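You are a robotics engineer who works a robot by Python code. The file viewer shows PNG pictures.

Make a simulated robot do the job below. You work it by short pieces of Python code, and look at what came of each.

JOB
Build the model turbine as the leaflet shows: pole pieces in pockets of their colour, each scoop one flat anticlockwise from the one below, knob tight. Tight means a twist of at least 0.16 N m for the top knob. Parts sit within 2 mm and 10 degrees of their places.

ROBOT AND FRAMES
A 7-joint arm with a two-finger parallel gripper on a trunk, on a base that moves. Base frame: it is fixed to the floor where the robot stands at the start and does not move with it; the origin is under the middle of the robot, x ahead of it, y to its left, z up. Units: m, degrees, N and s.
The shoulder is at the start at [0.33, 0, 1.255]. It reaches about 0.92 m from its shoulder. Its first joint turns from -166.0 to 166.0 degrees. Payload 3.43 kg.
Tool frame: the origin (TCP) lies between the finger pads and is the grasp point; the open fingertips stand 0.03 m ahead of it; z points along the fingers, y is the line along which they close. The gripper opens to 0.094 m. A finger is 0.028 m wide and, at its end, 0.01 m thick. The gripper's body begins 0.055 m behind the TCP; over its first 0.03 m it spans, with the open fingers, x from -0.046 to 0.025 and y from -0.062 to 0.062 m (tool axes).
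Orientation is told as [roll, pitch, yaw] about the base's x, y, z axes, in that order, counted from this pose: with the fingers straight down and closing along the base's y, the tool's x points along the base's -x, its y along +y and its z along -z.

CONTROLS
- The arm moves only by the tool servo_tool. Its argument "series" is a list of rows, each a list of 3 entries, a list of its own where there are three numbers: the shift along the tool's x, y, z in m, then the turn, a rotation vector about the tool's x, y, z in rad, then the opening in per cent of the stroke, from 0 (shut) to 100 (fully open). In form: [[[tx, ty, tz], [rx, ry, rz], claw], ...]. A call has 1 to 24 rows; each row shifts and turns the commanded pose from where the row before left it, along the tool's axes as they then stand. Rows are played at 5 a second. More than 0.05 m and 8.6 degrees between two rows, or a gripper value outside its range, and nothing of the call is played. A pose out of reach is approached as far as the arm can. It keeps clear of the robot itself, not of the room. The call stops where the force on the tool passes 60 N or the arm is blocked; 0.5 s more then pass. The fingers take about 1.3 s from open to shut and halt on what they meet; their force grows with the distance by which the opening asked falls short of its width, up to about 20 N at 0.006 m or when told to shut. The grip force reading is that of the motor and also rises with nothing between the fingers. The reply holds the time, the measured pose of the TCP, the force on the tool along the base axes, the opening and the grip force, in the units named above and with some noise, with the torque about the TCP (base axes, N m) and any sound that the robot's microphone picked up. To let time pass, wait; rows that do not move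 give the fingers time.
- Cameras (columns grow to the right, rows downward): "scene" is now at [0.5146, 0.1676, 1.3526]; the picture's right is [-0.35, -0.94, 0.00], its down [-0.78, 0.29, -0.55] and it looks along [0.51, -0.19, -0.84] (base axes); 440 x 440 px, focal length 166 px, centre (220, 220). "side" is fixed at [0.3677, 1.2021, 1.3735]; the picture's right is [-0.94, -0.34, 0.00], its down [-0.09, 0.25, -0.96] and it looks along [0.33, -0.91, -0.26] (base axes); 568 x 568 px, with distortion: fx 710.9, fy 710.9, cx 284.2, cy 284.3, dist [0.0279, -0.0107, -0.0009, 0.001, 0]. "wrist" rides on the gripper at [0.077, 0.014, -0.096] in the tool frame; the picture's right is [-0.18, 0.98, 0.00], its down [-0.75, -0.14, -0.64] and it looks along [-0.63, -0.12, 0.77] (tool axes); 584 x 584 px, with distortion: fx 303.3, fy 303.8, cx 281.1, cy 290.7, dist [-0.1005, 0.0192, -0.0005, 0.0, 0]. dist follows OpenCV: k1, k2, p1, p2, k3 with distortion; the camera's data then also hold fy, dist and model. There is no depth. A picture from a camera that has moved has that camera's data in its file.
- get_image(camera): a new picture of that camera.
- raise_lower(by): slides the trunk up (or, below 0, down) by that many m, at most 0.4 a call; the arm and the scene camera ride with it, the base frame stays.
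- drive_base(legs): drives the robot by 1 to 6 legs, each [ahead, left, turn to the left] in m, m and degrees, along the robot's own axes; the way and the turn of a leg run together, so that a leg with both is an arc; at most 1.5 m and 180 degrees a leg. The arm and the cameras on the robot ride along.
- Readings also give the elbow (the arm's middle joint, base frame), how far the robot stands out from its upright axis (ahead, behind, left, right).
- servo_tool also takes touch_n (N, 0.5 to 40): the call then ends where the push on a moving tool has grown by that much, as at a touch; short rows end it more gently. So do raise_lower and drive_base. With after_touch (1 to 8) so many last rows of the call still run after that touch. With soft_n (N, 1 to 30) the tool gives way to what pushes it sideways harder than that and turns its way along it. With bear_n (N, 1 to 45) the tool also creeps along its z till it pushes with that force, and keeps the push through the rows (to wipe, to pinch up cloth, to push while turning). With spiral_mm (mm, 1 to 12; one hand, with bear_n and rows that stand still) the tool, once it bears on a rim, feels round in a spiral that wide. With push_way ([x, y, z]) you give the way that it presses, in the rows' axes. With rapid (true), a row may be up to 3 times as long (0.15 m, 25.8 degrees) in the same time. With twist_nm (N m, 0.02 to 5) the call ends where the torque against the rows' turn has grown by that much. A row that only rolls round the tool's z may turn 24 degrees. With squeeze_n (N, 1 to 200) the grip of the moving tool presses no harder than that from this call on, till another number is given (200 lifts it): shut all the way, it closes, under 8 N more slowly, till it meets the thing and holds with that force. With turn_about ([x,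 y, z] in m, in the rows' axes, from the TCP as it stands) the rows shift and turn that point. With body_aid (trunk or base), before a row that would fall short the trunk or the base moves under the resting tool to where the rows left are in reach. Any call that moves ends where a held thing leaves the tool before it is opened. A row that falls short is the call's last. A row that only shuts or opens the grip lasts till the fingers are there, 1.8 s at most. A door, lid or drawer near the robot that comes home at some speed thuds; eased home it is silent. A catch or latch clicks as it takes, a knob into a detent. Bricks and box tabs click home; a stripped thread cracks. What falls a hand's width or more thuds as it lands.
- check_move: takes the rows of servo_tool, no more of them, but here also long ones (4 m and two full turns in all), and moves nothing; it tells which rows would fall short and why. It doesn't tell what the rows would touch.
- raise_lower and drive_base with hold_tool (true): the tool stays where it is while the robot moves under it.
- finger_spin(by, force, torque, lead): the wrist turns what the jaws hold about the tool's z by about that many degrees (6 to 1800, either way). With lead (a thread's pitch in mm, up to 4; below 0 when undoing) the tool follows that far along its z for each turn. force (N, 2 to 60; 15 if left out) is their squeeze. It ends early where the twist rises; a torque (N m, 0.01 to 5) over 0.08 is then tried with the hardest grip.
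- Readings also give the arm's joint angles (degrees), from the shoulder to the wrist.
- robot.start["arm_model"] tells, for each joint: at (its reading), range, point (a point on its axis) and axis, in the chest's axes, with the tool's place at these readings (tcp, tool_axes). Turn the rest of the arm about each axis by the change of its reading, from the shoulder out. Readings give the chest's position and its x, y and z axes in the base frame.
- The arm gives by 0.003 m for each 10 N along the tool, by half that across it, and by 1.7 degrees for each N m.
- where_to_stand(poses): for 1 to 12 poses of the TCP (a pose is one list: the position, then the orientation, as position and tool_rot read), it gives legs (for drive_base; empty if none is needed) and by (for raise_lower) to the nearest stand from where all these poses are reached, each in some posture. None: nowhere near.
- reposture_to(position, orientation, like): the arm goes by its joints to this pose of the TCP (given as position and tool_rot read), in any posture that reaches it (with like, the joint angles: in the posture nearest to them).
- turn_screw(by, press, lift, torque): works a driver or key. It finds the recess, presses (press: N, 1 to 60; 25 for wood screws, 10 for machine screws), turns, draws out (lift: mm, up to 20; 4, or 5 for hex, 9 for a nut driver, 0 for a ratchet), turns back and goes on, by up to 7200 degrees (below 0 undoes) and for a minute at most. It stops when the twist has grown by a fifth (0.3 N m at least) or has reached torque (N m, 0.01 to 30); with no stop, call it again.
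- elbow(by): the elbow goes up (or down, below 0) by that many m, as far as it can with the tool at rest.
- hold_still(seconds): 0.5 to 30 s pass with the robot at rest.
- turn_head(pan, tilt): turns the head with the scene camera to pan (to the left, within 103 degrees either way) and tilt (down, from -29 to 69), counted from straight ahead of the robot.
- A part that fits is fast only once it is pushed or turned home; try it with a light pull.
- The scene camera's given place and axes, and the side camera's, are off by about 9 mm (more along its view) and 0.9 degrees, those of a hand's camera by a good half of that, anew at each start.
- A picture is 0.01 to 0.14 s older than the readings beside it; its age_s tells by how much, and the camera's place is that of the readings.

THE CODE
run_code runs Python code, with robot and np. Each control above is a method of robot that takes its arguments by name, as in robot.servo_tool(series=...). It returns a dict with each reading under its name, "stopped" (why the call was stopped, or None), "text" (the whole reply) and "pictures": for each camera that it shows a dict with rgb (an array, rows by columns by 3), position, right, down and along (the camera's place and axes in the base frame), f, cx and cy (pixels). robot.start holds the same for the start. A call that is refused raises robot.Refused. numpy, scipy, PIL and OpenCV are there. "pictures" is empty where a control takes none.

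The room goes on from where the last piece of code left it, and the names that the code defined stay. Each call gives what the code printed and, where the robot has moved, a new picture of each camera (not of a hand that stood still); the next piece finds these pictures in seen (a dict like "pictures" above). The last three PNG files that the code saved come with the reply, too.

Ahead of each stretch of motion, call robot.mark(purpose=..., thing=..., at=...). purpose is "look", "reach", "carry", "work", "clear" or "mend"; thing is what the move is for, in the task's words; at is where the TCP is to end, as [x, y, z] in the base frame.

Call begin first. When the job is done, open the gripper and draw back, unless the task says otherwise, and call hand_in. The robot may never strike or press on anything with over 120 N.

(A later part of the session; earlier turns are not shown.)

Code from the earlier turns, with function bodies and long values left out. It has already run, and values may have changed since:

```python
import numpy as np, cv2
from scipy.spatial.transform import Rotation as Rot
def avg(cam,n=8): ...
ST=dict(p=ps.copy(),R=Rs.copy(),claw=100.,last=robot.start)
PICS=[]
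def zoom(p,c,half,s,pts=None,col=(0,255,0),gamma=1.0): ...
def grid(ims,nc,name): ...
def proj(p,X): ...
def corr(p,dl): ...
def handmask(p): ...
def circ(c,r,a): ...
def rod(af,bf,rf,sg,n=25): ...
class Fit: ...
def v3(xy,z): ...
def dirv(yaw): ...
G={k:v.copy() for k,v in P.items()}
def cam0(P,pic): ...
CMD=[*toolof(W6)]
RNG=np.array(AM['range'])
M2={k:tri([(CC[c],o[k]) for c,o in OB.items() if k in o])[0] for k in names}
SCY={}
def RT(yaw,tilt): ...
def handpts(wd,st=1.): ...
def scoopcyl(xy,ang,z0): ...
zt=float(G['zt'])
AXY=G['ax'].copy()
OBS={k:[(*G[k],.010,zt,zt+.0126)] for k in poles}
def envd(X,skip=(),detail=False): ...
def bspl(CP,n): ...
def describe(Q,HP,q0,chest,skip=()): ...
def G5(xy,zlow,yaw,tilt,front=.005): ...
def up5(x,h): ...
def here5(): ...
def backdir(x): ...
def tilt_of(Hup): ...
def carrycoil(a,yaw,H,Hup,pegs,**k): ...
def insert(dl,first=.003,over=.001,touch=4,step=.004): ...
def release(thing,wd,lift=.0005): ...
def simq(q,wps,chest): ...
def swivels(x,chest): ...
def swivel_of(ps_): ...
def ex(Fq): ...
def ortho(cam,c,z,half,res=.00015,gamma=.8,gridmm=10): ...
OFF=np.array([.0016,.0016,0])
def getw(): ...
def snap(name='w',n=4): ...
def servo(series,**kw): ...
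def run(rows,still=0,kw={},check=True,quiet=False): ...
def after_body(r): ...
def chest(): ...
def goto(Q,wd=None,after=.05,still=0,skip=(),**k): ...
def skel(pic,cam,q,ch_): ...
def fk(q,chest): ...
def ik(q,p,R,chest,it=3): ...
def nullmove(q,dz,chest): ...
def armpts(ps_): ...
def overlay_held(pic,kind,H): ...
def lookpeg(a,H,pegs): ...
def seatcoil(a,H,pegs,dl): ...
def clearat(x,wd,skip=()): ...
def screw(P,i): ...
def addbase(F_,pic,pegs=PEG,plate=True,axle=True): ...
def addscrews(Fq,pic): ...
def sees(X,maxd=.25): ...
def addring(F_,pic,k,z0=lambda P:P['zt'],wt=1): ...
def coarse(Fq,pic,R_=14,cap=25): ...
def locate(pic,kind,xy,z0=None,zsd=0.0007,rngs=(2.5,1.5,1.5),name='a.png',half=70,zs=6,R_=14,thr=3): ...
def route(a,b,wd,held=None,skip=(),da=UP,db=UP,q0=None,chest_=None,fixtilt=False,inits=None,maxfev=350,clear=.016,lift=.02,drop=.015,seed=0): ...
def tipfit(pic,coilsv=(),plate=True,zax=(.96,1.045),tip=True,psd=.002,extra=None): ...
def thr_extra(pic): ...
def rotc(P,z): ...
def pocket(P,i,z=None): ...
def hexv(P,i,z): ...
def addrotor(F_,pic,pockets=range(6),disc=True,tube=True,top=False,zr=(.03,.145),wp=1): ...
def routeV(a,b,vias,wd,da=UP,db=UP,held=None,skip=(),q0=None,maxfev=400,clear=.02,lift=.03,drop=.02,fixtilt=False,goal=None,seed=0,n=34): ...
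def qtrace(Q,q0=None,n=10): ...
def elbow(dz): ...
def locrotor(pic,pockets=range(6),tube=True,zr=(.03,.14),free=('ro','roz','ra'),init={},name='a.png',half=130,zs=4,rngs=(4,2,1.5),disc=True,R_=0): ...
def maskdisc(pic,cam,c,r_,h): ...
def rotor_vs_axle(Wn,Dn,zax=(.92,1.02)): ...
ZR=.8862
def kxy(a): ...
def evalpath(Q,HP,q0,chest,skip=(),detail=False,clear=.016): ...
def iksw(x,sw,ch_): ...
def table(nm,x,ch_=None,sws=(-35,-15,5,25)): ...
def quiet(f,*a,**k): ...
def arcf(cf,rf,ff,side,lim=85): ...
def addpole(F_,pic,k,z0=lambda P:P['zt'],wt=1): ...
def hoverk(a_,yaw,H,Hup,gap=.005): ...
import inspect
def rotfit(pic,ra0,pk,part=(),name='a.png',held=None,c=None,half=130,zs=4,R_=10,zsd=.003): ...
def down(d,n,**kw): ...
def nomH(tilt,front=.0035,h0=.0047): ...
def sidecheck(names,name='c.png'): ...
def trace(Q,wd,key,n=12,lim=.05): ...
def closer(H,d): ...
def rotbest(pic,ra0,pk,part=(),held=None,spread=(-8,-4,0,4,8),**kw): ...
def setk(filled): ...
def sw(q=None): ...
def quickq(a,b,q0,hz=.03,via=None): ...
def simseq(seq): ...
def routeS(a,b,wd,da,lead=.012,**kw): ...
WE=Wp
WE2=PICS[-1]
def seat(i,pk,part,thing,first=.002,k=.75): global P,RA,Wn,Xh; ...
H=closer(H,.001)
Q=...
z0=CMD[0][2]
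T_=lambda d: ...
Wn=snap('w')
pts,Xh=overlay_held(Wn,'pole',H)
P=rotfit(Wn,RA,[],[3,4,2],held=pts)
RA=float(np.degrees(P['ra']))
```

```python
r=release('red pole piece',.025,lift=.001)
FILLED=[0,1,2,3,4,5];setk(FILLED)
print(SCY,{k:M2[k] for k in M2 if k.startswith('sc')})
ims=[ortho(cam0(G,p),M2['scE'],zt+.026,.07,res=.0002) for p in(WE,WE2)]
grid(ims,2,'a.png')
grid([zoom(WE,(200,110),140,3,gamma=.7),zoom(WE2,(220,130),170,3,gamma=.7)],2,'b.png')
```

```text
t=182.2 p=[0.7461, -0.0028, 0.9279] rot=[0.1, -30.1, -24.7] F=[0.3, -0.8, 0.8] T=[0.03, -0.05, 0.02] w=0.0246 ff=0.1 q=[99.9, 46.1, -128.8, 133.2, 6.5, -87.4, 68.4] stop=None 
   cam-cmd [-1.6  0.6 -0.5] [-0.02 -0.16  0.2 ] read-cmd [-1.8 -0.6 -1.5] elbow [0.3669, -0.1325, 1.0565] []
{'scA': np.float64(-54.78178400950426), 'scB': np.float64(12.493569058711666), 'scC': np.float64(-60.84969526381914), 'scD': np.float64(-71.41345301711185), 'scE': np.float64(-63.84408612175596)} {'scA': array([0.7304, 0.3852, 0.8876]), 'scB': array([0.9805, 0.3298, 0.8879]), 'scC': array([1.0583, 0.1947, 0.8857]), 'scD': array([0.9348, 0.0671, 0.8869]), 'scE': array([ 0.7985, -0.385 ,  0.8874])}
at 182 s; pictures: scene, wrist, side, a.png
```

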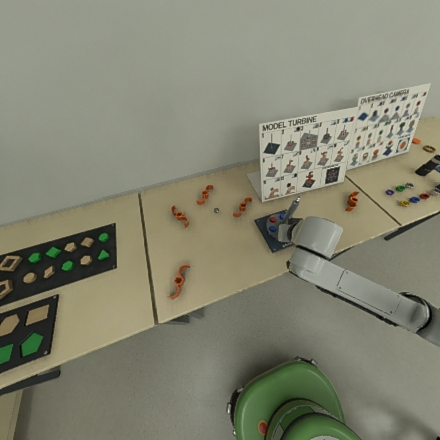

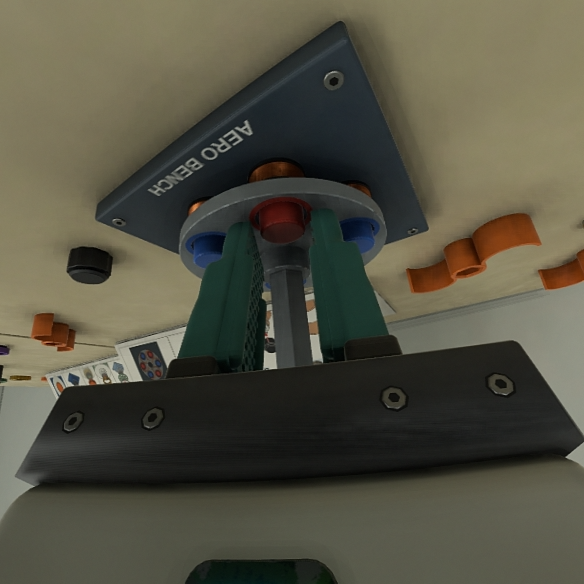

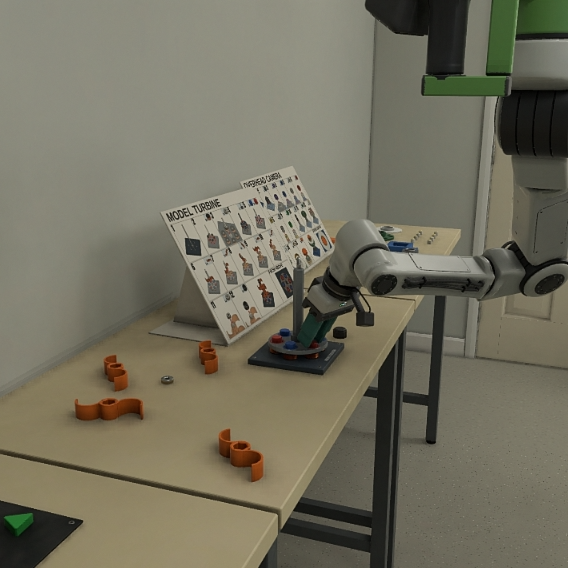

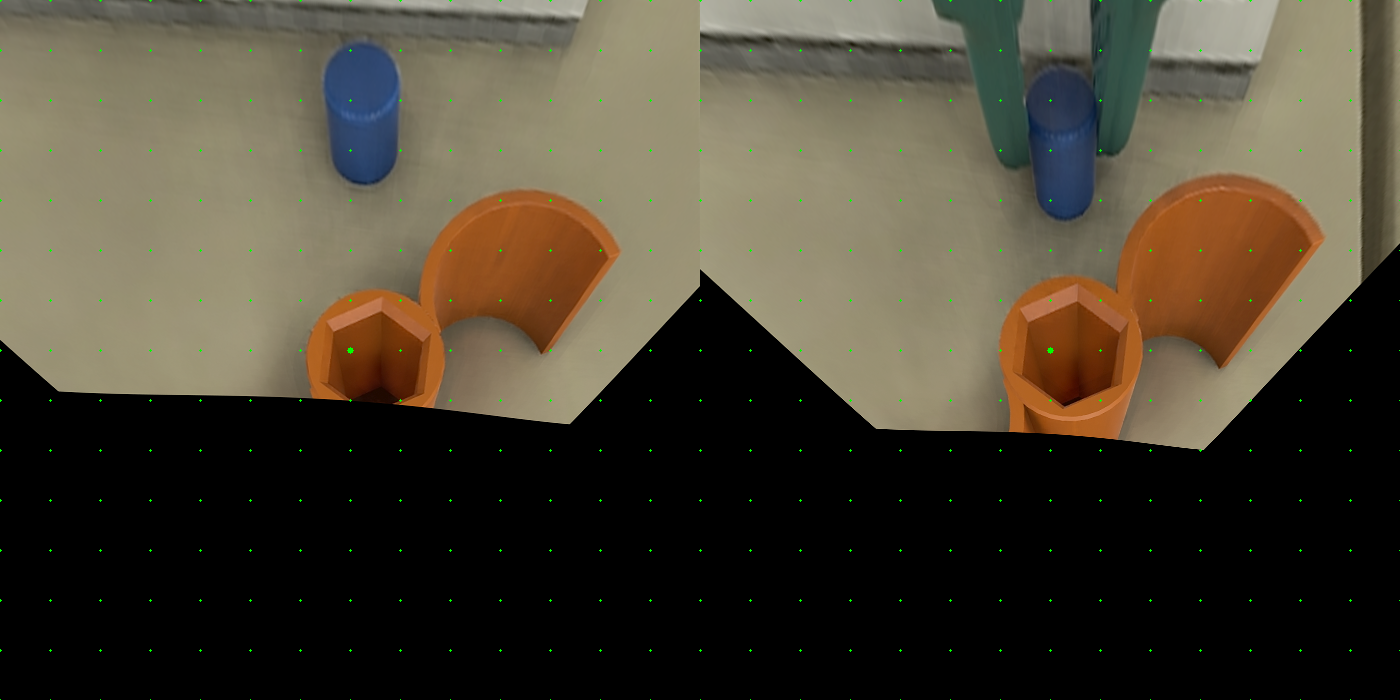

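```python
import types
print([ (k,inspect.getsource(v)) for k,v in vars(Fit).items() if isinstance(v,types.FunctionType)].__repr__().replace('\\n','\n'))
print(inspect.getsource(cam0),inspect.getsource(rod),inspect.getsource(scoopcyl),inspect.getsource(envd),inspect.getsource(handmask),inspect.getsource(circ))
grid([zoom(WE2,(215,120),165,3,gamma=.7)],1,'b.png')
```

```text
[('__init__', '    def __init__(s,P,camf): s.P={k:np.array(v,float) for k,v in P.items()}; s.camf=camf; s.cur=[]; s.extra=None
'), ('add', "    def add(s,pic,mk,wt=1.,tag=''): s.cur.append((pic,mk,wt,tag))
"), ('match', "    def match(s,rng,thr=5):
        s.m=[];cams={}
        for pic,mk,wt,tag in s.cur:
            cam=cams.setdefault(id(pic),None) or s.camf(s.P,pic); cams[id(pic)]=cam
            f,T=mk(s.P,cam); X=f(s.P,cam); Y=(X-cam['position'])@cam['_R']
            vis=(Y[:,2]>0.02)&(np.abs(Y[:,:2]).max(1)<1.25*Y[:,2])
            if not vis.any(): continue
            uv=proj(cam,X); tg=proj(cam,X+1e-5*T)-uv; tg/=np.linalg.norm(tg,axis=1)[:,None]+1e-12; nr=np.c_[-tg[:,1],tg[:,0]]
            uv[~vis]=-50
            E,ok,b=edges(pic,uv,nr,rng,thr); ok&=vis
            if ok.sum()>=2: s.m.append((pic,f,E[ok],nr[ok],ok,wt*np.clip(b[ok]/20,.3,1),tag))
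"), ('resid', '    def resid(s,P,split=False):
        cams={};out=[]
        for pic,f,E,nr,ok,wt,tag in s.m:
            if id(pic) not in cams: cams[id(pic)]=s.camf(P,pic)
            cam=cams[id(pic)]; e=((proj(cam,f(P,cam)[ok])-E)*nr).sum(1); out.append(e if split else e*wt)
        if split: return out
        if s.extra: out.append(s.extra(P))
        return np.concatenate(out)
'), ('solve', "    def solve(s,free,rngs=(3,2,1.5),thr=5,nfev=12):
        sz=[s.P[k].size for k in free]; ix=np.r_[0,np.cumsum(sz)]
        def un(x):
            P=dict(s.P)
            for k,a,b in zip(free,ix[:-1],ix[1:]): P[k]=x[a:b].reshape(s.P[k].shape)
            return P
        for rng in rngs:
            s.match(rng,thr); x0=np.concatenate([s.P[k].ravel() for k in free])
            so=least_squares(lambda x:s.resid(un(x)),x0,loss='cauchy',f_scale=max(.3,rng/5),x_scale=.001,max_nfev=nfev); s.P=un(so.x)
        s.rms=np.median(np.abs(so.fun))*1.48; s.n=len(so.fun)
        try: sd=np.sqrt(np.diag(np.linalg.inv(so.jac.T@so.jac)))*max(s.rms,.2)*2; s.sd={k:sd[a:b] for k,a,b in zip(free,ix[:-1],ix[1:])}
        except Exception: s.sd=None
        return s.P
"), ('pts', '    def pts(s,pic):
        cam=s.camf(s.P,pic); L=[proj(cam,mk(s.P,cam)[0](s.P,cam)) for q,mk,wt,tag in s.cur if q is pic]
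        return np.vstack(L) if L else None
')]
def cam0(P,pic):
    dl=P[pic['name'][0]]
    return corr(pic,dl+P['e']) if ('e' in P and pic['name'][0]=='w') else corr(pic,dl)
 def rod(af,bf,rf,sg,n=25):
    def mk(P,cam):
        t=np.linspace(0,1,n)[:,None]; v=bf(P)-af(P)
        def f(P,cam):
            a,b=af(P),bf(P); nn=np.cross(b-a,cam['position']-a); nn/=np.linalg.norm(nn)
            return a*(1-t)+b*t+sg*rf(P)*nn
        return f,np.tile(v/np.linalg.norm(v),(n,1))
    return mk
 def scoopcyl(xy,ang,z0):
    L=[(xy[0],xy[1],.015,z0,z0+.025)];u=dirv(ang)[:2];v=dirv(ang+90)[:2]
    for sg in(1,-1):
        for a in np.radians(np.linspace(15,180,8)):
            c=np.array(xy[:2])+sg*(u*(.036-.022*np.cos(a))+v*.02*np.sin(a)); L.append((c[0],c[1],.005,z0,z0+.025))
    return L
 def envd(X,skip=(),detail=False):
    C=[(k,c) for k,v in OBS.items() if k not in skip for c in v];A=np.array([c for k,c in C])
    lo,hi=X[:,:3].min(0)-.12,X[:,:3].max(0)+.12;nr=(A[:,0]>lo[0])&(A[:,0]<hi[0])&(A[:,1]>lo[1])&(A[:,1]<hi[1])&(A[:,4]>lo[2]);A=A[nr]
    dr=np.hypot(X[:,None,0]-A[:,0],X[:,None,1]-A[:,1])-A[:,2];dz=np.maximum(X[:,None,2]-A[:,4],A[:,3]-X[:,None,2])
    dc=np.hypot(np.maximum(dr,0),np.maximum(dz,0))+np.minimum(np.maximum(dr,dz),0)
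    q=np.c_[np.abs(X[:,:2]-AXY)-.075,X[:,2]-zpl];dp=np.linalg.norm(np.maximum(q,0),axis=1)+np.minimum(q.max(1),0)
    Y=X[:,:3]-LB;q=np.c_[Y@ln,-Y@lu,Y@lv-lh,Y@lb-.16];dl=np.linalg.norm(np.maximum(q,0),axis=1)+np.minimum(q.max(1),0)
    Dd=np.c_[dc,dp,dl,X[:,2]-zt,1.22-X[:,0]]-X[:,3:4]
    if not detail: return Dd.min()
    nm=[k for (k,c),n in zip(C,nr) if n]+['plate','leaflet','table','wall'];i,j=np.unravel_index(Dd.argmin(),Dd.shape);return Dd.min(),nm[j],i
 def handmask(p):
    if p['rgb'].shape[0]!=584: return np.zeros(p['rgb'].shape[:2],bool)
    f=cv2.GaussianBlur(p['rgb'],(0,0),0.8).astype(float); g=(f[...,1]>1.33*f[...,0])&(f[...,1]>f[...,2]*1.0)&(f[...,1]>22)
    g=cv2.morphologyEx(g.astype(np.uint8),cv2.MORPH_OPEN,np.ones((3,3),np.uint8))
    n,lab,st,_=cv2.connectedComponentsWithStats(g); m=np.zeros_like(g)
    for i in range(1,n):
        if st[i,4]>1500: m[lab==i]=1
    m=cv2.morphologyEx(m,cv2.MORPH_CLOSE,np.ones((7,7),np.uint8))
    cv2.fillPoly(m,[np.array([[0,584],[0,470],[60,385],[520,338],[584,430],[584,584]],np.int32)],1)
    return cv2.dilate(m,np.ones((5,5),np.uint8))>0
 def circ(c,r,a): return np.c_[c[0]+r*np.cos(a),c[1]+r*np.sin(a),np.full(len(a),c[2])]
at 182 s; pictures: b.png
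```

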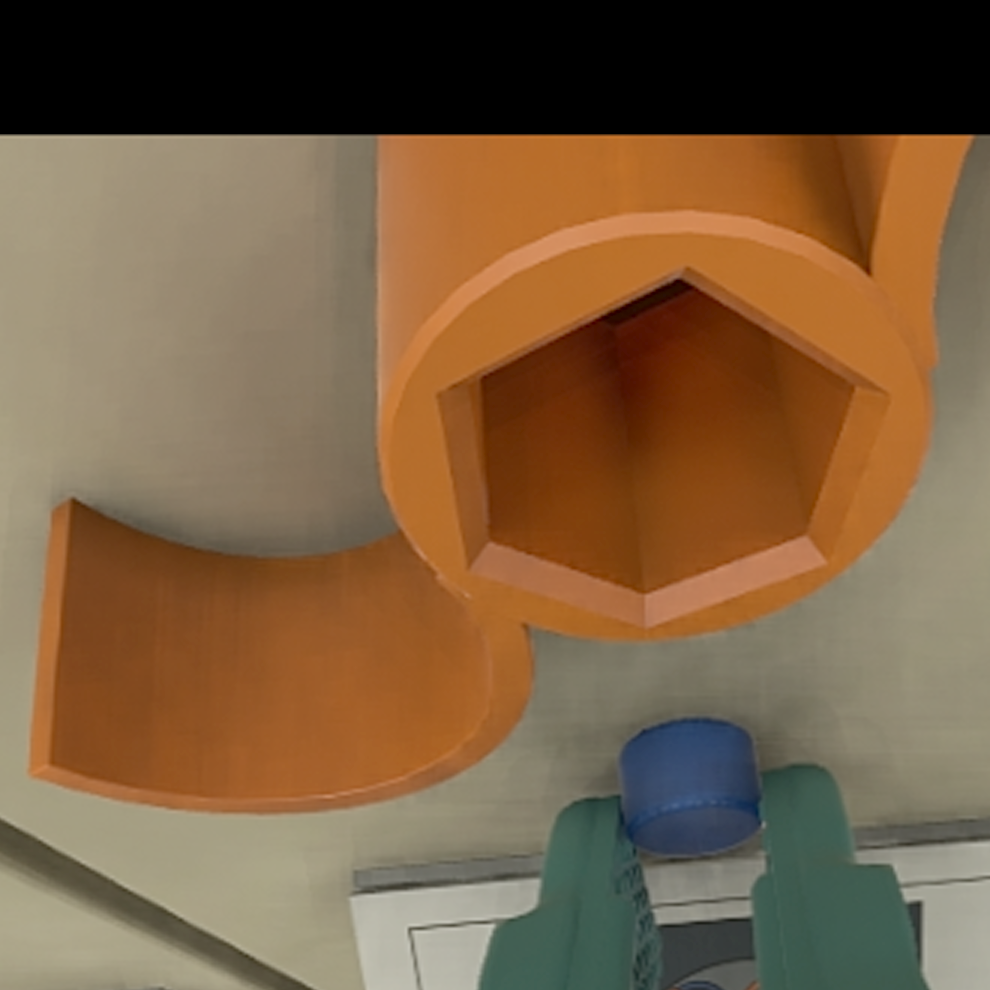

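```python
G.update(sR=np.array(.0142),sh=np.array(.026),scv=np.array(.0338),svo=np.array(.022),svi=np.array(.0196),sx1=np.array(.0124),sx2=np.array(.0108),sxz=np.array(.0014),sv0=np.array(0.),sv1=np.array(0.),sph=np.array(0.),st=np.zeros(2))
def sfr(P,k):
    return v3(P[k+'c'],P[k+'z']),Rot.from_rotvec([*P.get(k+'t',np.zeros(2)),0]).as_matrix()@Rot.from_rotvec([0,0,float(P[k+'a'])]).as_matrix()
def insolid(P,L,bore=True):
    x,y,z=L[...,0],L[...,1],L[...,2];r_=np.hypot(x,y)
    hx=np.max([np.abs(x*np.cos(a)+y*np.sin(a)) for a in np.radians([30,90,150])+P['sph']],0)
    hub=(r_<P['sR'])&(z>0)&(z<P['sh'])
    if bore: hub&=hx>.866*np.maximum(P['sx2'],P['sx1']-(P['sh']-z)*(P['sx1']-P['sx2'])/P['sxz'])
    s=np.where(x>0,1,-1);d=np.hypot(x*s-P['scv'],y)
    return hub|((d<P['svo'])&(d>P['svi'])&(y*s>0)&(z>P['sv0'])&(z<P['sh']-P['sv1'])&(r_>P['sR']-.0005))
def scoopcurves(P,c,dens=1.):
    # c: camera in the scoop's frame. Each curve: function of P giving local points
    C=[];n=lambda m:int(m*dens)
    a=np.linspace(0,2*np.pi,n(70),endpoint=False)
    for z in(lambda P:.0002,lambda P:P['sh']-.0002): C.append(('s',lambda P,z=z,a=a:circ([0,0,z(P)],P['sR']-.0002,a),np.c_[-np.sin(a),np.cos(a),0*a]))
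    t=np.linspace(.1,.9,n(16))[:,None];U=np.tile([0,0,1.],(len(t),1))
    def vert(xy,z0,z1): return lambda P:np.r_[xy(P),z0(P)]*(1-t)+np.r_[xy(P),z1(P)]*t
    def tang(cf,rf,sg):
        def g(P):
            d=c[:2]-cf(P);b=np.arctan2(d[1],d[0])+sg*np.arccos(min(1,rf(P)/np.linalg.norm(d)));return cf(P)+rf(P)*np.array([np.cos(b),np.sin(b)])
        return g
    for sg in(1,-1): C.append(('s',vert(tang(lambda P:np.zeros(2),lambda P:P['sR'],sg),lambda P:0,lambda P:P['sh']),U))
    z0=lambda P:P['sv0'];z1=lambda P:P['sh']-P['sv1']
    for s in(1,-1):
        b=np.radians(np.linspace(2,165,n(60)))+(0 if s>0 else np.pi)
        for rk in('svo','svi'):
            for z in(z0,z1): C.append(('s',lambda P,s=s,rk=rk,z=z,b=b:circ([s*P['scv'],0,z(P)],P[rk],b),np.c_[-np.sin(b),np.cos(b),0*b]))
            C.append(('s',vert(lambda P,s=s,rk=rk:np.array([s*(P['scv']+P[rk]),0]),z0,z1),U))
        for sg in(1,-1):
            g=tang(lambda P,s=s:np.array([s*P['scv'],0]),lambda P:P['svo'],sg)
            if g(P)[1]*s>0: C.append(('s',vert(g,z0,z1),U))
    tt=np.linspace(.12,.88,n(10))[:,None]
    for i in range(6):
        for rk,z in(('sx1',lambda P:P['sh']),('sx2',lambda P:P['sh']-P['sxz'])):
            V=lambda P,i,rk=rk,z=z:np.r_[P[rk]*np.cos(np.radians(60*i)+P['sph']),P[rk]*np.sin(np.radians(60*i)+P['sph']),z(P)]
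            d=V(P,i+1)-V(P,i);C.append(('h',lambda P,i=i,V=V:V(P,i)*(1-tt)+V(P,i+1)*tt,np.tile(d/np.linalg.norm(d),(len(tt),1))))
    return C
def addscoop(F_,pic,k='o',hexw=.5,wt=1,dens=1.,block=None):
    def mk(P,cam):
        o,R=sfr(P,k);c=R.T@(cam['position']-o);C=[q for q in scoopcurves(P,c,dens) if hexw or q[0]=='s']
        L=np.vstack([q[1](P) for q in C]);T=np.vstack([q[2] for q in C]);kind=np.concatenate([[q[0]=='s']*len(q[2]) for q in C])
        d=L-c;ds=np.linalg.norm(d,axis=1);d/=ds[:,None];nn=np.cross(d,T);nn/=np.linalg.norm(nn,axis=1)[:,None]+1e-12
        e=(ds/cam['f']*1.3)[:,None]*nn;ts=np.arange(-.11,.11,.0007)
        def hit(L_): 
            d_=L_-c;d_/=np.linalg.norm(d_,axis=1)[:,None];return insolid(P,L_[:,None]+ts[None,:,None]*d_[:,None],False).any(1)
        sil=(hit(L+e)^hit(L-e))&(hit(L+2.5*e)^hit(L-2.5*e))
        vis=~insolid(P,L[:,None]+ts[ts<-.0008][None,:,None]*d[:,None]).any(1)
        keep=np.where(kind,sil,vis)&vis
        if block is not None: keep&=~block(L@R.T+o,cam)
        def f(P,cam):
            o,R=sfr(P,k);return np.vstack([q[1](P) for q in C])[keep]@R.T+o
        return f,T[keep]@R.T
    F_.add(pic,mk,wt,k)
# calibration: each picture gets its own small shift
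def camE(P,pic):
    c=dict(cam0(P,pic));k='d%d'%id(pic)
    if k in P: c['position']=c['position']+P[k]
    return c
P=dict(G);P.update(oc=np.array([.7985,-.3895]),oz=np.array(zt),oa=np.array(np.radians(-66.5)))
for p,d in((WE,[.0015,0,.001]),(WE2,[0,0,0])): P['d%d'%id(p)]=np.array(d,float)
Fq=Fit(P,camE)
for p in(WE,WE2): addscoop(Fq,p)
grid([zoom(p,(215,120),165,2,Fq.pts(p),gamma=.7) for p in(WE,WE2)],2,'a.png')
```

```text
at 182 s; pictures: a.png
```

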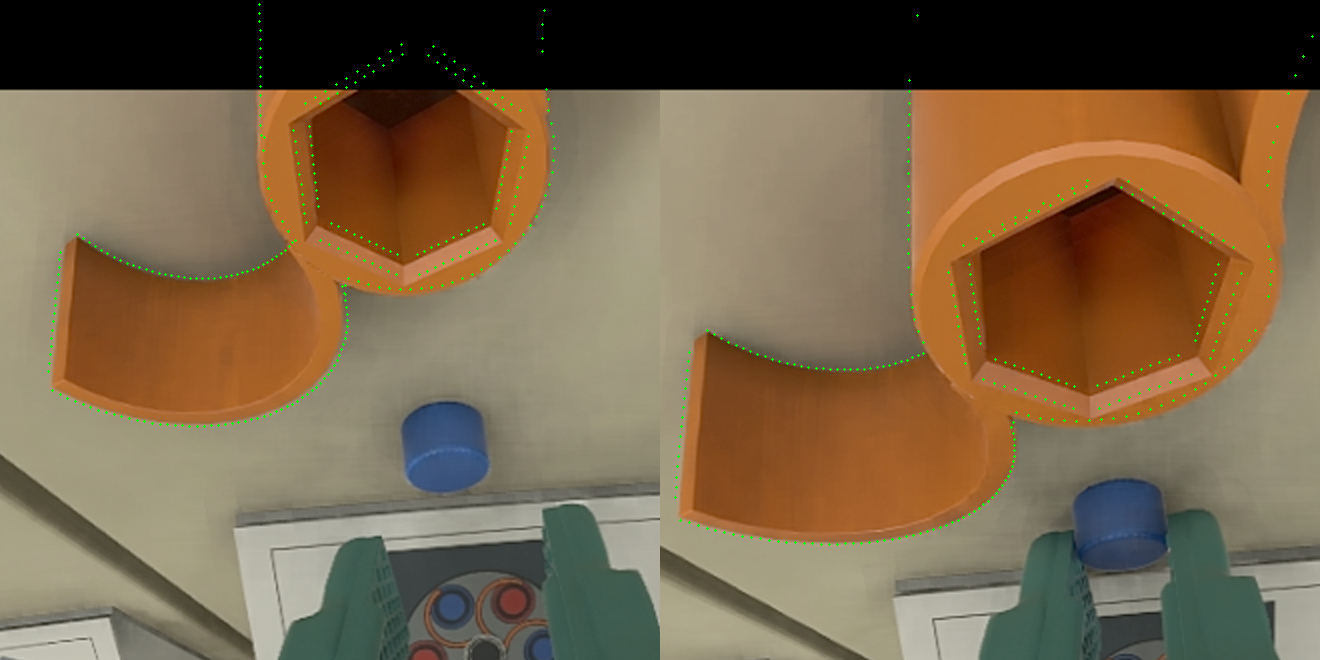

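```python
def orange(p):
    if '_or' not in p:
        f=p['rgb'].astype(np.float32)+4;m=(f[...,0]>1.5*f[...,1])&(f[...,1]>1.35*f[...,2])&(f[...,0]>35);p['_or']=m
    return p['_or']
SC={k:[np.array(M2[k][:2]),SCY[k]] for k in SCY};SC['scE']=[np.array([.7985,-.3895]),-66.5]
def scpts(P):
    g=np.stack(np.meshgrid(np.arange(-.058,.058,.0012),np.arange(-.024,.024,.0012),np.linspace(.002,.024,6),indexing='ij'),-1).reshape(-1,3);return g[insolid(P,g)]
SP=scpts(G);print(len(SP),len(PICS))
def scworld(xy,a,z=None): return SP@Rot.from_euler('z',a,degrees=True).as_matrix().T+v3(xy,zt if z is None else z)
Dn=avg('side',4);Dn['name']='D'
rec=[p for p in PICS[-34:] if p['name']=='w']
VIEW={}
for k,(xy,a) in SC.items():
    X=scworld(xy,a)[::7];L=[]
    for j,p in enumerate(rec+[Dn]):
        cm=cam0(G,p);Y=(X-cm['position'])@cm['_R'];ok=(Y[:,2]>.02)&(np.abs(Y[:,:2]).max(1)<1.2*Y[:,2]);u=np.round(proj(cm,X)).astype(int);ok&=(u.min(1)>=0)&(u.max(1)<p['rgb'].shape[0])
        if ok.sum()<10: continue
        fr=orange(p)[u[ok,1],u[ok,0]].sum()/len(X)
        if fr>.22: L.append((j,round(fr,2),round(float(np.linalg.norm(X.mean(0)-cm['position'])),2)))
    VIEW[k]=L;print(k,[(j,float(f),d) for j,f,d in L])
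```

```text
2628 77
code140:17: RuntimeWarning: invalid value encountered in cast
  cm=cam0(G,p);Y=(X-cm['position'])@cm['_R'];ok=(Y[:,2]>.02)&(np.abs(Y[:,:2]).max(1)<1.2*Y[:,2]);u=np.round(proj(cm,X)).astype(int);ok&=(u.min(1)>=0)&(u.max(1)<p['rgb'].shape[0])
scA [(0, 0.95, 0.31), (1, 0.95, 0.62), (2, 0.81, 0.6), (34, 0.97, 1.03)]
scB [(0, 0.54, 0.38), (1, 0.81, 0.63), (2, 0.75, 0.61), (15, 0.62, 0.41), (17, 0.24, 0.54), (29, 0.62, 0.9), (30, 0.25, 0.9), (34, 0.9, 1.18)]
scC [(0, 0.9, 0.41), (5, 0.73, 0.53), (6, 0.84, 0.53), (22, 0.92, 0.45), (23, 0.98, 0.44), (24, 0.97, 0.45), (27, 0.88, 0.48), (28, 0.98, 0.48), (29, 0.96, 0.82), (30, 0.51, 0.82), (31, 0.26, 0.44), (32, 0.27, 0.44), (34, 0.97, 1.32)]
scD [(0, 0.95, 0.33), (4, 0.6, 0.35), (5, 0.7, 0.35), (6, 0.38, 0.35), (10, 0.64, 0.16), (11, 0.54, 0.14), (12, 0.49, 0.22), (13, 0.49, 0.22), (14, 0.35, 0.22), (15, 0.22, 0.43), (22, 0.94, 0.28), (23, 0.91, 0.28), (24, 0.92, 0.28), (27, 0.89, 0.31), (28, 0.91, 0.31), (29, 0.8, 0.65), (30, 0.79, 0.65), (31, 0.95, 0.3), (32, 0.96, 0.3), (33, 0.94, 0.3), (34, 0.99, 1.37)]
scE [(7, 0.62, 0.51), (8, 0.67, 0.51), (9, 0.67, 0.51), (10, 0.89, 0.61), (11, 0.91, 0.61), (15, 0.9, 0.72), (16, 0.91, 0.71), (20, 0.52, 0.08), (21, 0.64, 0.06), (29, 0.72, 0.24), (30, 0.42, 0.24), (31, 0.92, 0.48), (32, 0.92, 0.48), (33, 0.94, 0.47)]
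at 182 s; pictures: none, as the robot has not moved
```

```python
import warnings,time;warnings.filterwarnings('ignore')
allp=rec+[Dn]
sel={'scA':[0,1,34],'scB':[0,1,15,34],'scC':[0,23,28,34],'scD':[0,10,11,12,22,28,31,34],'scE':[20,21,29,30,31]}
def camE(P,pic):
    k='d%d'%id(pic);return corr(pic,P[pic['name'][0]]+(P[k] if k in P else 0))
# coarse search on the orange masks
for k,js in sel.items():
    DT=[(cam0(G,allp[j]),cv2.distanceTransform((~orange(allp[j])).astype(np.uint8),cv2.DIST_L2,3),handmask(allp[j])) for j in js]
    def cost(v):
        X=scworld(v[:2],v[2])[::5];c=0
        for cm,dt,hm in DT:
            u=proj(cm,X);n=dt.shape[0];ok=np.isfinite(u).all(1)&(u.min(1)>=0)&(u.max(1)<n-1);ui=np.round(u[ok]).astype(int);o2=~hm[ui[:,1],ui[:,0]]
            c+=np.minimum(dt[ui[o2,1],ui[o2,0]]*np.linalg.norm(X.mean(0)-cm['position'])/cm['f'],.004).mean()
        return c
    v=np.r_[SC[k][0],SC[k][1]];c=cost(v);rs=np.random.RandomState(0)
    for i in range(500):
        w=v+rs.randn(3)*[.002,.002,3]*(1 if i<250 else .3);cc=cost(w)
        if cc<c: v,c=w,cc
    SC[k]=[v[:2],v[2]];print(k,v.round(4),round(c*1e3,2))
P=dict(G)
for k in SC: P.update({k+'c':SC[k][0],k+'z':np.array(zt),k+'a':np.array(np.radians(SC[k][1]))})
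used=sorted({j for js in sel.values() for j in js});dk=['d%d'%id(allp[j]) for j in used]
for d in dk: P[d]=np.zeros(6)
Fq=Fit(P,camE)
for k,js in sel.items():
    for j in js: addscoop(Fq,allp[j],k,hexw=j in(20,21),dens=1 if j in(20,21,10,11) else .45)
Fq.extra=lambda P:np.concatenate([P[d]/np.array([.001,.001,.001,.003,.003,.003])*1.0 for d in dk])
```

```text
scA [  0.7309   0.3865 -51.8368] 0.05
scB [0.984  0.3266 7.152 ] 0.16
scC [  1.0581   0.1941 -61.2943] 0.15
scD [  0.9354   0.066  -71.4629] 0.17
scE [  0.8003  -0.3889 -70.5523] 0.09
at 182 s; pictures: none, as the robot has not moved
```

```python
t0=time.time()
Fq.P['scEc']=np.array([.7985,-.3895]);Fq.P['scEa']=np.array(np.radians(-66.5))
pose=[k+s for k in SC for s in('c','a')]
P=Fq.solve(pose+dk,rngs=(5,3),thr=4,nfev=6);print(Fq.rms,Fq.n,time.time()-t0)
shape=['sR','sh','scv','svo','svi','sx1','sx2','sxz','sv0','sv1','sph']
P=Fq.solve(pose+dk+shape,rngs=(2.5,1.5),thr=4,nfev=6);print(Fq.rms,Fq.n,time.time()-t0)
print({k:round(float(P[k])*1e3,2) for k in shape})
for k in SC: print(k,P[k+'c'].round(4),np.degrees(P[k+'a']).round(1))
ims=[]
for k,j in[('scE',20),('scE',21),('scD',10),('scD',31),('scA',34),('scB',34),('scC',34),('scC',23)]:
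    p=allp[j];cm=camE(P,p);X=v3(P[k+'c'],zt+.013);hf=int(min(150,cm['f']*.07/np.linalg.norm(X-cm['position'])));u=np.clip(proj(cm,X),hf*.6,584-hf*.6)
    ims.append(cv2.resize(zoom(p,u,hf,max(1,int(400/hf/2+.99)),Fq.pts(p),gamma=.7),(400,400),interpolation=cv2.INTER_AREA))
grid(ims,4,'a.png')
```

```text
0.5567370932032614 3367 32.35792016983032
0.4039151599567894 3439 51.011285066604614
{'sR': 14.46, 'sh': 25.99, 'scv': 33.9, 'svo': 21.86, 'svi': 19.79, 'sx1': 12.51, 'sx2': 10.97, 'sxz': 1.19, 'sv0': -0.15, 'sv1': 0.53, 'sph': 0.01}
scA [0.731  0.3852] -51.8
scB [0.984  0.3265] 7.2
scC [1.0579 0.1936] -61.3
scD [0.9359 0.0652] -71.4
scE [ 0.7988 -0.3896] -66.5
at 182 s; pictures: a.png
```

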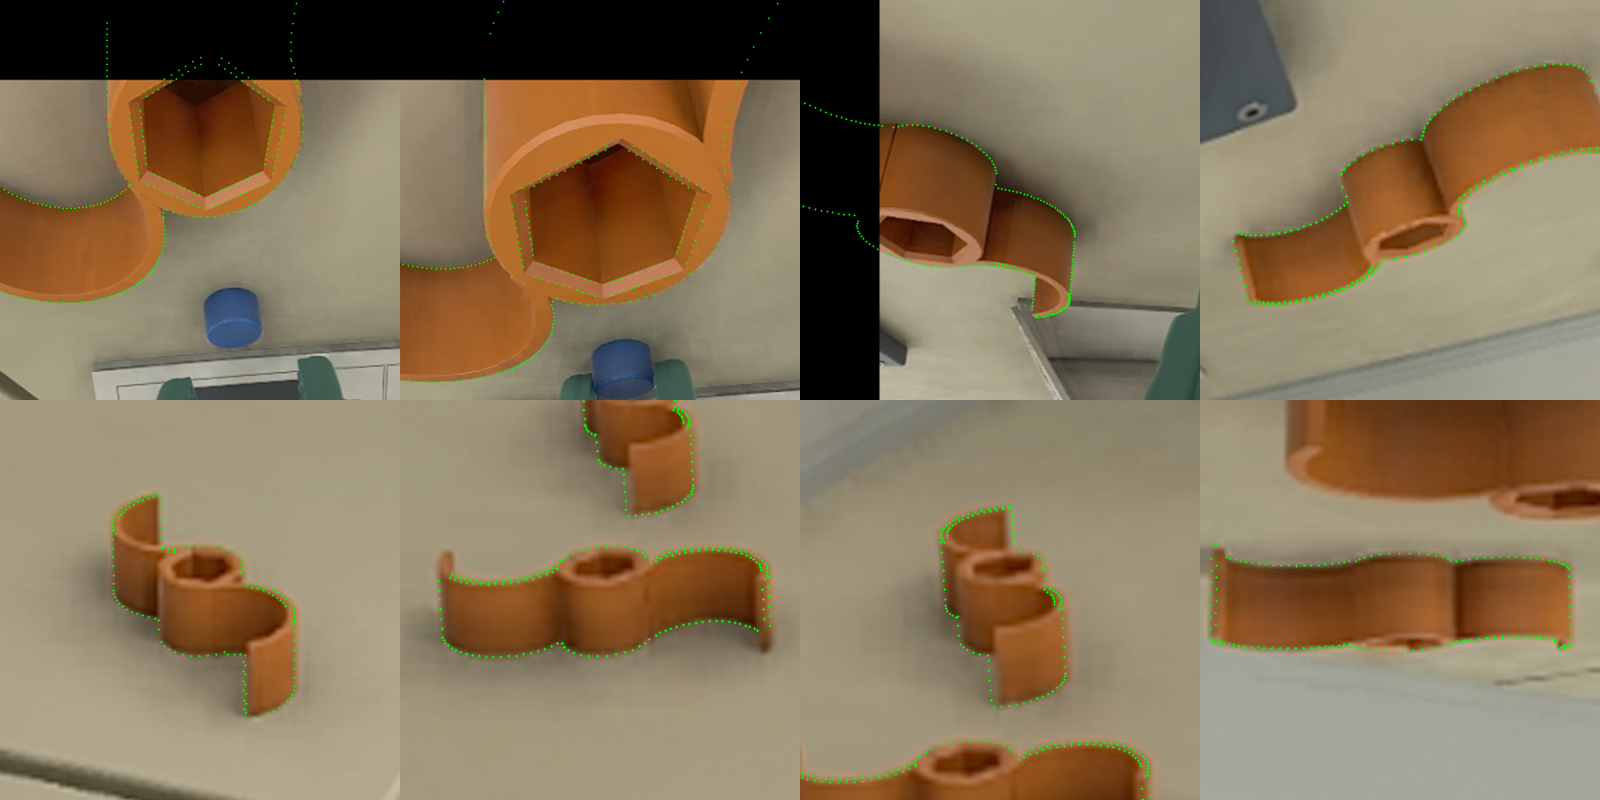

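```python
for k in SC: SC[k]=[P[k+'c'].copy(),float(np.degrees(P[k+'a']))]
G.update(sR=np.array(.0145),sh=np.array(.026),scv=np.array(.034),svo=np.array(.0219),svi=np.array(.0198),sx1=np.array(.0125),sx2=np.array(.0109),sxz=np.array(.0013),sv0=np.array(0.),sv1=np.array(.0005),sph=np.array(0.))
def scoopcyl(xy,ang,z0):
    L=[(xy[0],xy[1],.0145,z0,z0+.026)];u=dirv(ang)[:2];v=dirv(ang+90)[:2]
    for sg in(1,-1):
        for a in np.radians(np.linspace(18,180,12)):
            c=np.array(xy[:2])+sg*(u*(.034-.021*np.cos(a))+v*.021*np.sin(a)); L.append((c[0],c[1],.003,z0,z0+.026))
    return L
for k in SC: OBS[k]=scoopcyl(SC[k][0],SC[k][1],zt)
ZS=ZR+.02
for tl in(30,34,38,42):
  for fr in(.004,.008,.012):
    x=G5(AXY,ZS+.003,5,tl,fr);x2=G5(AXY,ZS+.003+.026*2,5,tl,fr)
    print(tl,fr,{k:float(v) for k,v in clearat(x,.0275).items() if k in('tube','axle')},'body to axle tip',[round(float(min(envd(np.c_[(HP_:=handpts(.0275,.5))[HP_[:,2]<-.05,:3]@RT(x[3],x[4]).T+x[:3]+[0,0,dz],HP_[HP_[:,2]<-.05,3]],tuple(k for k in OBS if k not in('tube','axle'))) for dz in(0,.02,.04,.06)))*1e3,1)])
print(chest())
for yw in(-55,5,65):
    for z in(1.068,.99,ZS): table(f'yaw {yw} z {z:.3f}',G5(AXY,z+.003,yw,37,.008))
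for k in SC:
    yw=SC[k][1]+35;table(f'{k} {yw:.0f}',G5(SC[k][0],zt+.003,yw,37,.008))
```

```text
30 0.004 {'axle': -2.6, 'tube': -9.1} body to axle tip [-9.7]
30 0.008 {'axle': -0.6, 'tube': -7.1} body to axle tip [-7.3]
30 0.012 {'axle': 3.3, 'tube': -3.2} body to axle tip [-3.3]
34 0.004 {'axle': 3.2, 'tube': -3.3} body to axle tip [-3.4]
34 0.008 {'axle': 7.2, 'tube': 0.7} body to axle tip [0.6]
34 0.012 {'axle': 9.8, 'tube': 3.3} body to axle tip [4.6]
38 0.004 {'axle': 9.8, 'tube': 3.3} body to axle tip [4.5]
38 0.008 {'axle': 9.8, 'tube': 3.3} body to axle tip [8.5]
38 0.012 {'axle': 9.8, 'tube': 3.3} body to axle tip [12.5]
42 0.004 {'axle': 9.8, 'tube': 3.3} body to axle tip [12.4]
42 0.008 {'axle': 9.8, 'tube': 3.3} body to axle tip [16.4]
42 0.012 {'axle': 9.8, 'tube': 3.3} body to axle tip [20.4]
[0.38   0.1166 1.333 ]
yaw -55 z 1.068 j6:-12 q5,6=22,-127 c159 | j6: -2 q5,6=37,-117 c293 | j4:  3 q5,6=46,-103 c332 | j4:  2 q5,6=50,-88 c337
yaw -55 z 0.990 j6: -2 q5,6=11,-117 c142 | j6:  5 q5,6=24,-110 c146 | j4:  9 q5,6=34,-100 c149 | j4:  8 q5,6=39,-87 c149
yaw -55 z 0.906 j6: 10 q5,6=3,-105 c117 | j6: 13 q5,6=14,-102 c115 | j3: 14 q5,6=24,-94 c113 | j3:  5 q5,6=30,-84 c110
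yaw 5 z 1.068 j4: -0 q5,6=41,-87 c194 | j4: -0 q5,6=41,-72 c292 | j4:  1 q5,6=36,-56 c330 | j4:  2 q5,6=24,-41 c326
yaw 5 z 0.990 j4:  6 q5,6=30,-77 c165 | j4:  6 q5,6=28,-65 c249 | j4:  7 q5,6=22,-52 c251 | j4: 10 q5,6=9,-41 c248
yaw 5 z 0.906 j4: 16 q5,6=21,-66 c143 | j4: 16 q5,6=18,-56 c174 | j3: 11 q5,6=10,-47 c167 | j3:  2 q5,6=-3,-40 c165
yaw 65 z 1.068 j4: 21 q5,6=91,-89 c207 | j4: 21 q5,6=98,-72 c304 | j4: 21 q5,6=107,-55 c350 | j2: 20 q5,6=121,-39 c347
yaw 65 z 0.990 j4: 25 q5,6=83,-85 c143 | j4: 25 q5,6=91,-68 c267 | j4: 25 q5,6=99,-50 c288 | j4: 25 q5,6=112,-34 c289
yaw 65 z 0.906 j4: 32 q5,6=77,-80 c85 | j4: 32 q5,6=85,-63 c86 | j4: 32 q5,6=93,-46 c87 | j3: 24 q5,6=106,-30 c85
scA -17 j6:  5 q5,6=8,-110 c122 | j6:  9 q5,6=23,-106 c130 | j3: 16 q5,6=34,-97 c138 | j3:  7 q5,6=43,-86 c146
scB 42 j3: 55 q5,6=36,-53 c73 | j3: 40 q5,6=38,-43 c53 | j3: 26 q5,6=36,-31 c66 | j3: 10 q5,6=23,-19 c103
scC -26 j6: 41 q5,6=15,-74 c79 | j3: 43 q5,6=27,-70 c68 | j3: 28 q5,6=37,-64 c89 | j3: 14 q5,6=46,-56 c124
scD -36 j6: 28 q5,6=7,-87 c74 | j3: 32 q5,6=17,-83 c49 | j3: 21 q5,6=26,-77 c42 | j3:  9 q5,6=32,-68 c55
scE -32 j3: 57 q5,6=33,-52 c140 | j3: 41 q5,6=37,-43 c132 | j3: 26 q5,6=36,-32 c124 | j3: 11 q5,6=26,-21 c119
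at 182 s; pictures: none, as the robot has not moved
```

```python
TL=38;FR=.009
poses={}
for yw in(-52,5,62):
    for z in(1.075,ZS): poses[f'{yw}@{z:.2f}']=G5(AXY,z+.003,yw,TL,FR)
for k in SC: poses[k]=G5(SC[k][0],zt+.003,SC[k][1]+35,TL,FR)
poses['washA']=G5(G['washA'],zt+.002,0,30,.002);poses['knob']=np.r_[M2['knob'][:2],zt+.032,0,0];poses['knobtop']=np.r_[AXY,1.095,0,0]
def marg(x,ch):
    L=[]
    for s_ in(-25,-5,15):
        q=iksw(x,s_,ch)
        if q is None: L.append(-50);continue
        lim=np.minimum(q-RNG[:,0],RNG[:,1]-q);lim[3]=min(147-q[3],q[3]-20);L.append(min(lim.min(),-q[5]-5))
    return np.sort(L)[1]
t0=time.time();res=[]
ch0=chest()
for dx in(-.06,-.11,-.16):
  for dy in(-.15,-.08,0):
    for dz in(-.05,0,.06):
        m={k:marg(x,ch0+[dx,dy,dz]) for k,x in poses.items()};kk=sorted(m,key=m.get)[:3];res.append((m[kk[0]],dx,dy,dz,[(k,round(m[k])) for k in kk]))
res.sort(key=lambda a:-a[0])
for a in res[:12]: print(a)
print(time.time()-t0)
```

```text
(np.float64(12.75630151703028), -0.06, 0, 0.06, [('-52@1.07', 13), ('5@1.07', 13), ('scC', 13)])
(np.float64(9.225500612532059), -0.11, 0, -0.05, [('-52@1.07', 9), ('scC', 13), ('5@1.07', 15)])
(np.float64(8.638801770449163), -0.06, 0, 0, [('5@1.07', 9), ('-52@1.07', 9), ('scA', 14)])
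(np.float64(5.907604307681936), -0.06, 0, -0.05, [('-52@1.07', 6), ('5@1.07', 7), ('scA', 13)])
(np.float64(2.0734906308141063), -0.06, -0.08, 0, [('-52@1.07', 2), ('5@1.07', 5), ('-52@0.91', 15)])
(np.float64(-0.8589106076851749), -0.06, -0.08, -0.05, [('-52@1.07', -1), ('5@1.07', 2), ('-52@0.91', 11)])
(np.float64(-5.1925936549437495), -0.06, -0.15, -0.05, [('-52@1.07', -5), ('5@1.07', 1), ('-52@0.91', 6)])
(np.int64(-50), -0.06, -0.15, 0, [('scC', -50), ('-52@1.07', -2), ('5@1.07', 4)])
(np.int64(-50), -0.06, -0.15, 0.06, [('scC', -50), ('-52@1.07', 2), ('5@1.07', 8)])
(np.int64(-50), -0.06, -0.08, 0.06, [('scC', -50), ('-52@1.07', 6), ('5@1.07', 9)])
(np.int64(-50), -0.11, -0.15, -0.05, [('scC', -50), ('-52@1.07', -1), ('5@1.07', 10)])
(np.int64(-50), -0.11, -0.15, 0, [('scB', -50), ('scC', -50), ('-52@1.07', 2)])
78.12733960151672
at 182 s; pictures: none, as the robot has not moved
```

```python
PLAN=[('scD',45,-30),('scB',32,30),('scE',47,-90),('scC',45,-30),('scA',35,30)]
poses={}
for n,(k,de,ax) in enumerate(PLAN):
    poses[k]=G5(SC[k][0],zt+.003,SC[k][1]+de,TL,FR)
    if n<3: poses[f'{n}top']=G5(AXY,1.075,ax+de,TL,FR)
poses['knobtop']=np.r_[AXY,1.095,0,0]
def marg(x,ch):
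    q=iksw(x,0,ch)
    if q is None: return -50
    lim=np.minimum(q-RNG[:,0],RNG[:,1]-q);lim[3]=min(147-q[3],q[3]-20);return min(lim.min(),-q[5]-5)
res=[]
for dx in(-.05,-.08,-.11):
  for dy in(-.03,0,.04):
    for dz in(-.06,0,.05):
        m={k:marg(x,ch0+[dx,dy,dz]) for k,x in poses.items()};kk=sorted(m,key=m.get)[:4];res.append((round(m[kk[0]]),dx,dy,dz,[(k,round(m[k])) for k in kk]))
res.sort(key=lambda a:-a[0])
for a in res[:12]: print(a)
```

```text
(19, -0.11, 0.04, -0.06, [('2top', 19), ('scA', 20), ('0top', 20), ('knobtop', 23)])
(17, -0.11, 0, -0.06, [('0top', 17), ('2top', 17), ('scA', 20), ('knobtop', 23)])
(16, -0.08, 0.04, 0.05, [('scA', 16), ('scC', 18), ('2top', 18), ('scB', 19)])
(15, -0.08, 0.04, 0, [('2top', 15), ('0top', 17), ('scA', 20), ('scE', 24)])
(15, -0.11, -0.03, -0.06, [('0top', 15), ('2top', 15), ('scA', 20), ('scC', 23)])
(14, -0.08, 0, 0, [('2top', 14), ('0top', 14), ('scA', 22), ('scE', 24)])
(14, -0.11, 0.04, 0, [('scC', 14), ('2top', 21), ('scA', 22), ('0top', 22)])
(13, -0.05, 0.04, 0.05, [('2top', 13), ('scA', 14), ('0top', 16), ('scE', 20)])
(13, -0.08, 0, 0.05, [('scC', 13), ('2top', 17), ('0top', 17), ('scE', 19)])
(13, -0.08, 0.04, -0.06, [('2top', 13), ('0top', 15), ('scA', 17), ('knobtop', 23)])
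(12, -0.05, 0, 0.05, [('2top', 12), ('0top', 12), ('scA', 17), ('scE', 19)])
(12, -0.08, -0.03, 0, [('0top', 12), ('2top', 13), ('scA', 22), ('scB', 24)])
at 182 s; pictures: none, as the robot has not moved
```

```python
def simpath(c,q0,ch,n=40):
    Q=bspl(c,n);q=np.array(q0,float);ml=(99,0);m6=-999;me=0
    for x in Q:
        q,e,ps_=ik(q,x[:3],RT(x[3],x[4]),ch);lim=np.minimum(q-RNG[:,0],RNG[:,1]-q);ml=min(ml,(lim.min(),lim.argmin()+1));m6=max(m6,q[5]);me=max(me,e)
    return q,f"[{ml[0]:.0f} j{ml[1]} q6<{m6:.0f} sw {swivel_of(ps_):.0f}{' IKERR %.0f'%(me*1e3) if me>.001 else ''}]"
def U5(x,h): return np.array(x)+[0,0,h,0,0]
def simscoops(ch,sw0,PLAN):
    s='';q=None
    for n,(k,de,ax) in enumerate(PLAN):
        g=G5(SC[k][0],zt+.003,SC[k][1]+de,TL,FR)
        if q is None: q=iksw(g,sw0,ch)
        else:
            bk=e+np.r_[backdir(e)*.07,0,0];q,t=simpath([e,e+np.r_[backdir(e)*.04,0,0],bk,(bk+g)/2+[0,0,.03,0,0],U5(g,.05),g],q,ch);s+=f' to {k}{t}'
        top=G5(AXY,1.075,ax+de,TL,FR);e=G5(AXY,ZS+.003+.026*n,ax+de,TL,FR)
        m=(g+top)/2;m[2]=top[2]
        q,t=simpath([g,U5(g,.06),m,U5(top,.02),top],q,ch);s+=f' top{t}';q,t=simpath([top,top*.7+e*.3,top*.3+e*.7,e],q,ch,10);s+=f' down{t}\n'
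    print(s);return q
ch1=ch0+[-.09,.03,0]
for s0 in(-15,5): simscoops(ch1,s0,PLAN)
g=G5(SC['scD'][0],zt+.003,SC['scD'][1]+45,TL,FR);b=up5(g,.035)
Q,qe=routeS(here5(),b,.025,backdir(here5()),lead=.012,lift=.02,clear=.02);print(sw(qe));qtrace(Q)
```

```text
top[18 j4 q6<-48 sw 2] down[18 j4 q6<-42 sw -6]
 to scB[23 j4 q6<-32 sw -6] top[34 j2 q6<-32 sw 4] down[37 j2 q6<-51 sw 3]
 to scE[36 j3 q6<-26 sw 5] top[16 j6 q6<-26 sw -12] down[16 j6 q6<-90 sw -11]
 to scC[18 j6 q6<-47 sw -12] top[18 j4 q6<-45 sw 6] down[18 j4 q6<-43 sw 1]
 to scA[8 j4 q6<-43 sw -39] top[8 j4 q6<-45 sw 2] down[38 j2 q6<-58 sw 1]

 top[16 j2 q6<-26 sw 27] down[17 j2 q6<-27 sw 13]
 to scB[17 j3 q6<-18 sw 20] top[-26 j3 q6<44 sw 78] down[-26 j3 q6<43 sw 73]
 to scE[-26 j3 q6<39 sw 72] top[-63 j3 q6<21 sw 123] down[-63 j3 q6<23 sw 124]
 to scC[-71 j3 q6<23 sw 161] top[-71 j3 q6<19 sw 82] down[-17 j3 q6<27 sw 85]
 to scA[-83 j5 q6<52 sw 69] top[-83 j5 q6<52 sw 23] down[24 j2 q6<-44 sw 23]

cost 0.233 ctrl [[0.732, 0.003, 0.957, -25.0, 30.032], [0.799, 0.058, 0.96, -25.016, 35.055], [0.827, 0.054, 0.947, -25.534, 34.787], [0.921, 0.073, 0.946, -26.446, 38.0]]
 len 0.22 hand: all 6mm k3, mid 12mm tube, end 12mm scD; arm 85mm tube; limit 10 (j4); ikerr 0.2; end q [  58.   41. -100.  106.    4.  -86.   75.] elbow [ 0.54 -0.07  1.05]
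-42.5
[[99, 46, -128, 133, 7, -88, 68], [99, 46, -128, 136, 7, -91, 69], [95, 44, -125, 136, 5, -94, 70], [88, 41, -121, 133, 3, -95, 71], [83, 40, -118, 129, 2, -95, 71], [79, 39, -115, 126, 2, -94, 71], [74, 39, -111, 122, 3, -93, 72], [68, 40, -105, 116, 4, -91, 73], [61, 41, -101, 110, 4, -88, 74], [58, 41, -100, 106, 4, -86, 75]]
at 182 s; pictures: none, as the robot has not moved
```

```python
a=here5();bd=backdir(a)
Q=np.vstack([np.linspace(a,a+np.r_[bd*.012,0,0],6)[:-1],bspl([a+np.r_[bd*.012,0,0],a+np.r_[bd*.035,0,0],[.765,.065,.962,-25.5,33],[.85,.075,.958,-26,37],b+np.r_[backdir(b)*.015,0,0],b],120)])
qe=describe(Q[::2],handpts(.025,.8),ST['last']['joint angles'],chest())
trace(Q,.025,'tube',lim=.14,n=14);trace(Q,.025,'k2',lim=.08);trace(Q[::-1],.046,'scD',lim=.08)
print(clearat(g,.046,skip=()),clearat(g,.046,skip=('scD',)))
```

```text
len 0.25 hand: all 1mm k3, mid 20mm k3, end 12mm scD; arm 85mm tube; limit 9 (j4); ikerr 0.1; end q [ 58.  41. -99. 106.   4. -86.  75.] elbow [ 0.54 -0.07  1.05]
tube [(0, 10.5), (14, 18.5), (24, 99.0), (32, 99.0), (40, 99.0), (49, 99.0), (60, 99.0), (72, 99.0), (83, 99.0), (93, 99.0), (104, 99.0), (115, 99.0), (127, 99.0), (140, 99.0)]
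k2 [(0, 5.9), (10, 14.5), (18, 99.0), (25, 99.0), (29, 99.0), (35, 99.0), (42, 99.0), (49, 99.0), (55, 99.0), (63, 99.0), (72, 99.0), (80, 99.0)]
scD [(0, 15.7), (4, 18.3), (9, 99.0), (15, 99.0), (22, 99.0), (29, 99.0), (35, 99.0), (43, 99.0), (52, 99.0), (61, 99.0), (70, 99.0), (79, 99.0)]
{'scD': np.float64(7.0), 'low': np.float64(45.1)} {'low': np.float64(45.1)}
at 182 s; pictures: none, as the robot has not moved
```

```python
robot.mark(purpose='reach',thing='first scoop',at=(g[:3]+OFF).tolist())
r=goto(Q,wd=.046,after=.06,still=1)
W0=snap('w');print('OFF',OFF)
r=robot.drive_base(legs=[[-.09,.03,0]],hold_tool=True);after_body(r);print(sw(),r['stopped'],here5())
```

```text
opened clearance 17 mm scD
t=184.5 p=[0.9198, 0.0743, 0.9299] rot=[-0.5, -37.8, -26.1] F=[0.0, -0.9, -0.8] T=[-0.01, 0.01, 0.02] w=0.0457 ff=0.3 q=[58.6, 40.2, -99.0, 105.9, 3.5, -86.1, 73.9] stop=None 
   cam-cmd [-1.4 -0.8 -0.4] [-0.22  0.27  0.04] read-cmd [-2.9  0.2 -1. ] elbow [0.5365, -0.0616, 1.0439] []
OFF [0.0016 0.0016 0.    ]
t=189.1 p=[0.9219, 0.0721, 0.9304] rot=[-0.5, -37.8, -26.2] F=[-0.3, 0.2, -0.1] T=[-0.01, 0.0, 0.03] w=0.0457 ff=0.1 q=[47.8, 47.5, -90.3, 89.7, 11.5, -76.9, 72.8] stop=stopped in leg 1: the robot was blocked (the scanner: something stands in the base's way); the commanded pose is now the measured one 
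[-0.0276, 0.1483, 0.1] [0.2997, 0.1449, 1.3336] [0.5118, -0.0284, 1.0802] ['stops so far: 1', "stopped in leg 1: the robot was blocked (the scanner: something stands in the base's way); the commanded pose is now the measured one"]
-38.1 stopped in leg 1: the robot was blocked (the scanner: something stands in the base's way); the commanded pose is now the measured one [  0.9205   0.0709   0.9304 -26.2     37.8418]
at 189 s; pictures: scene, wrist, side
```

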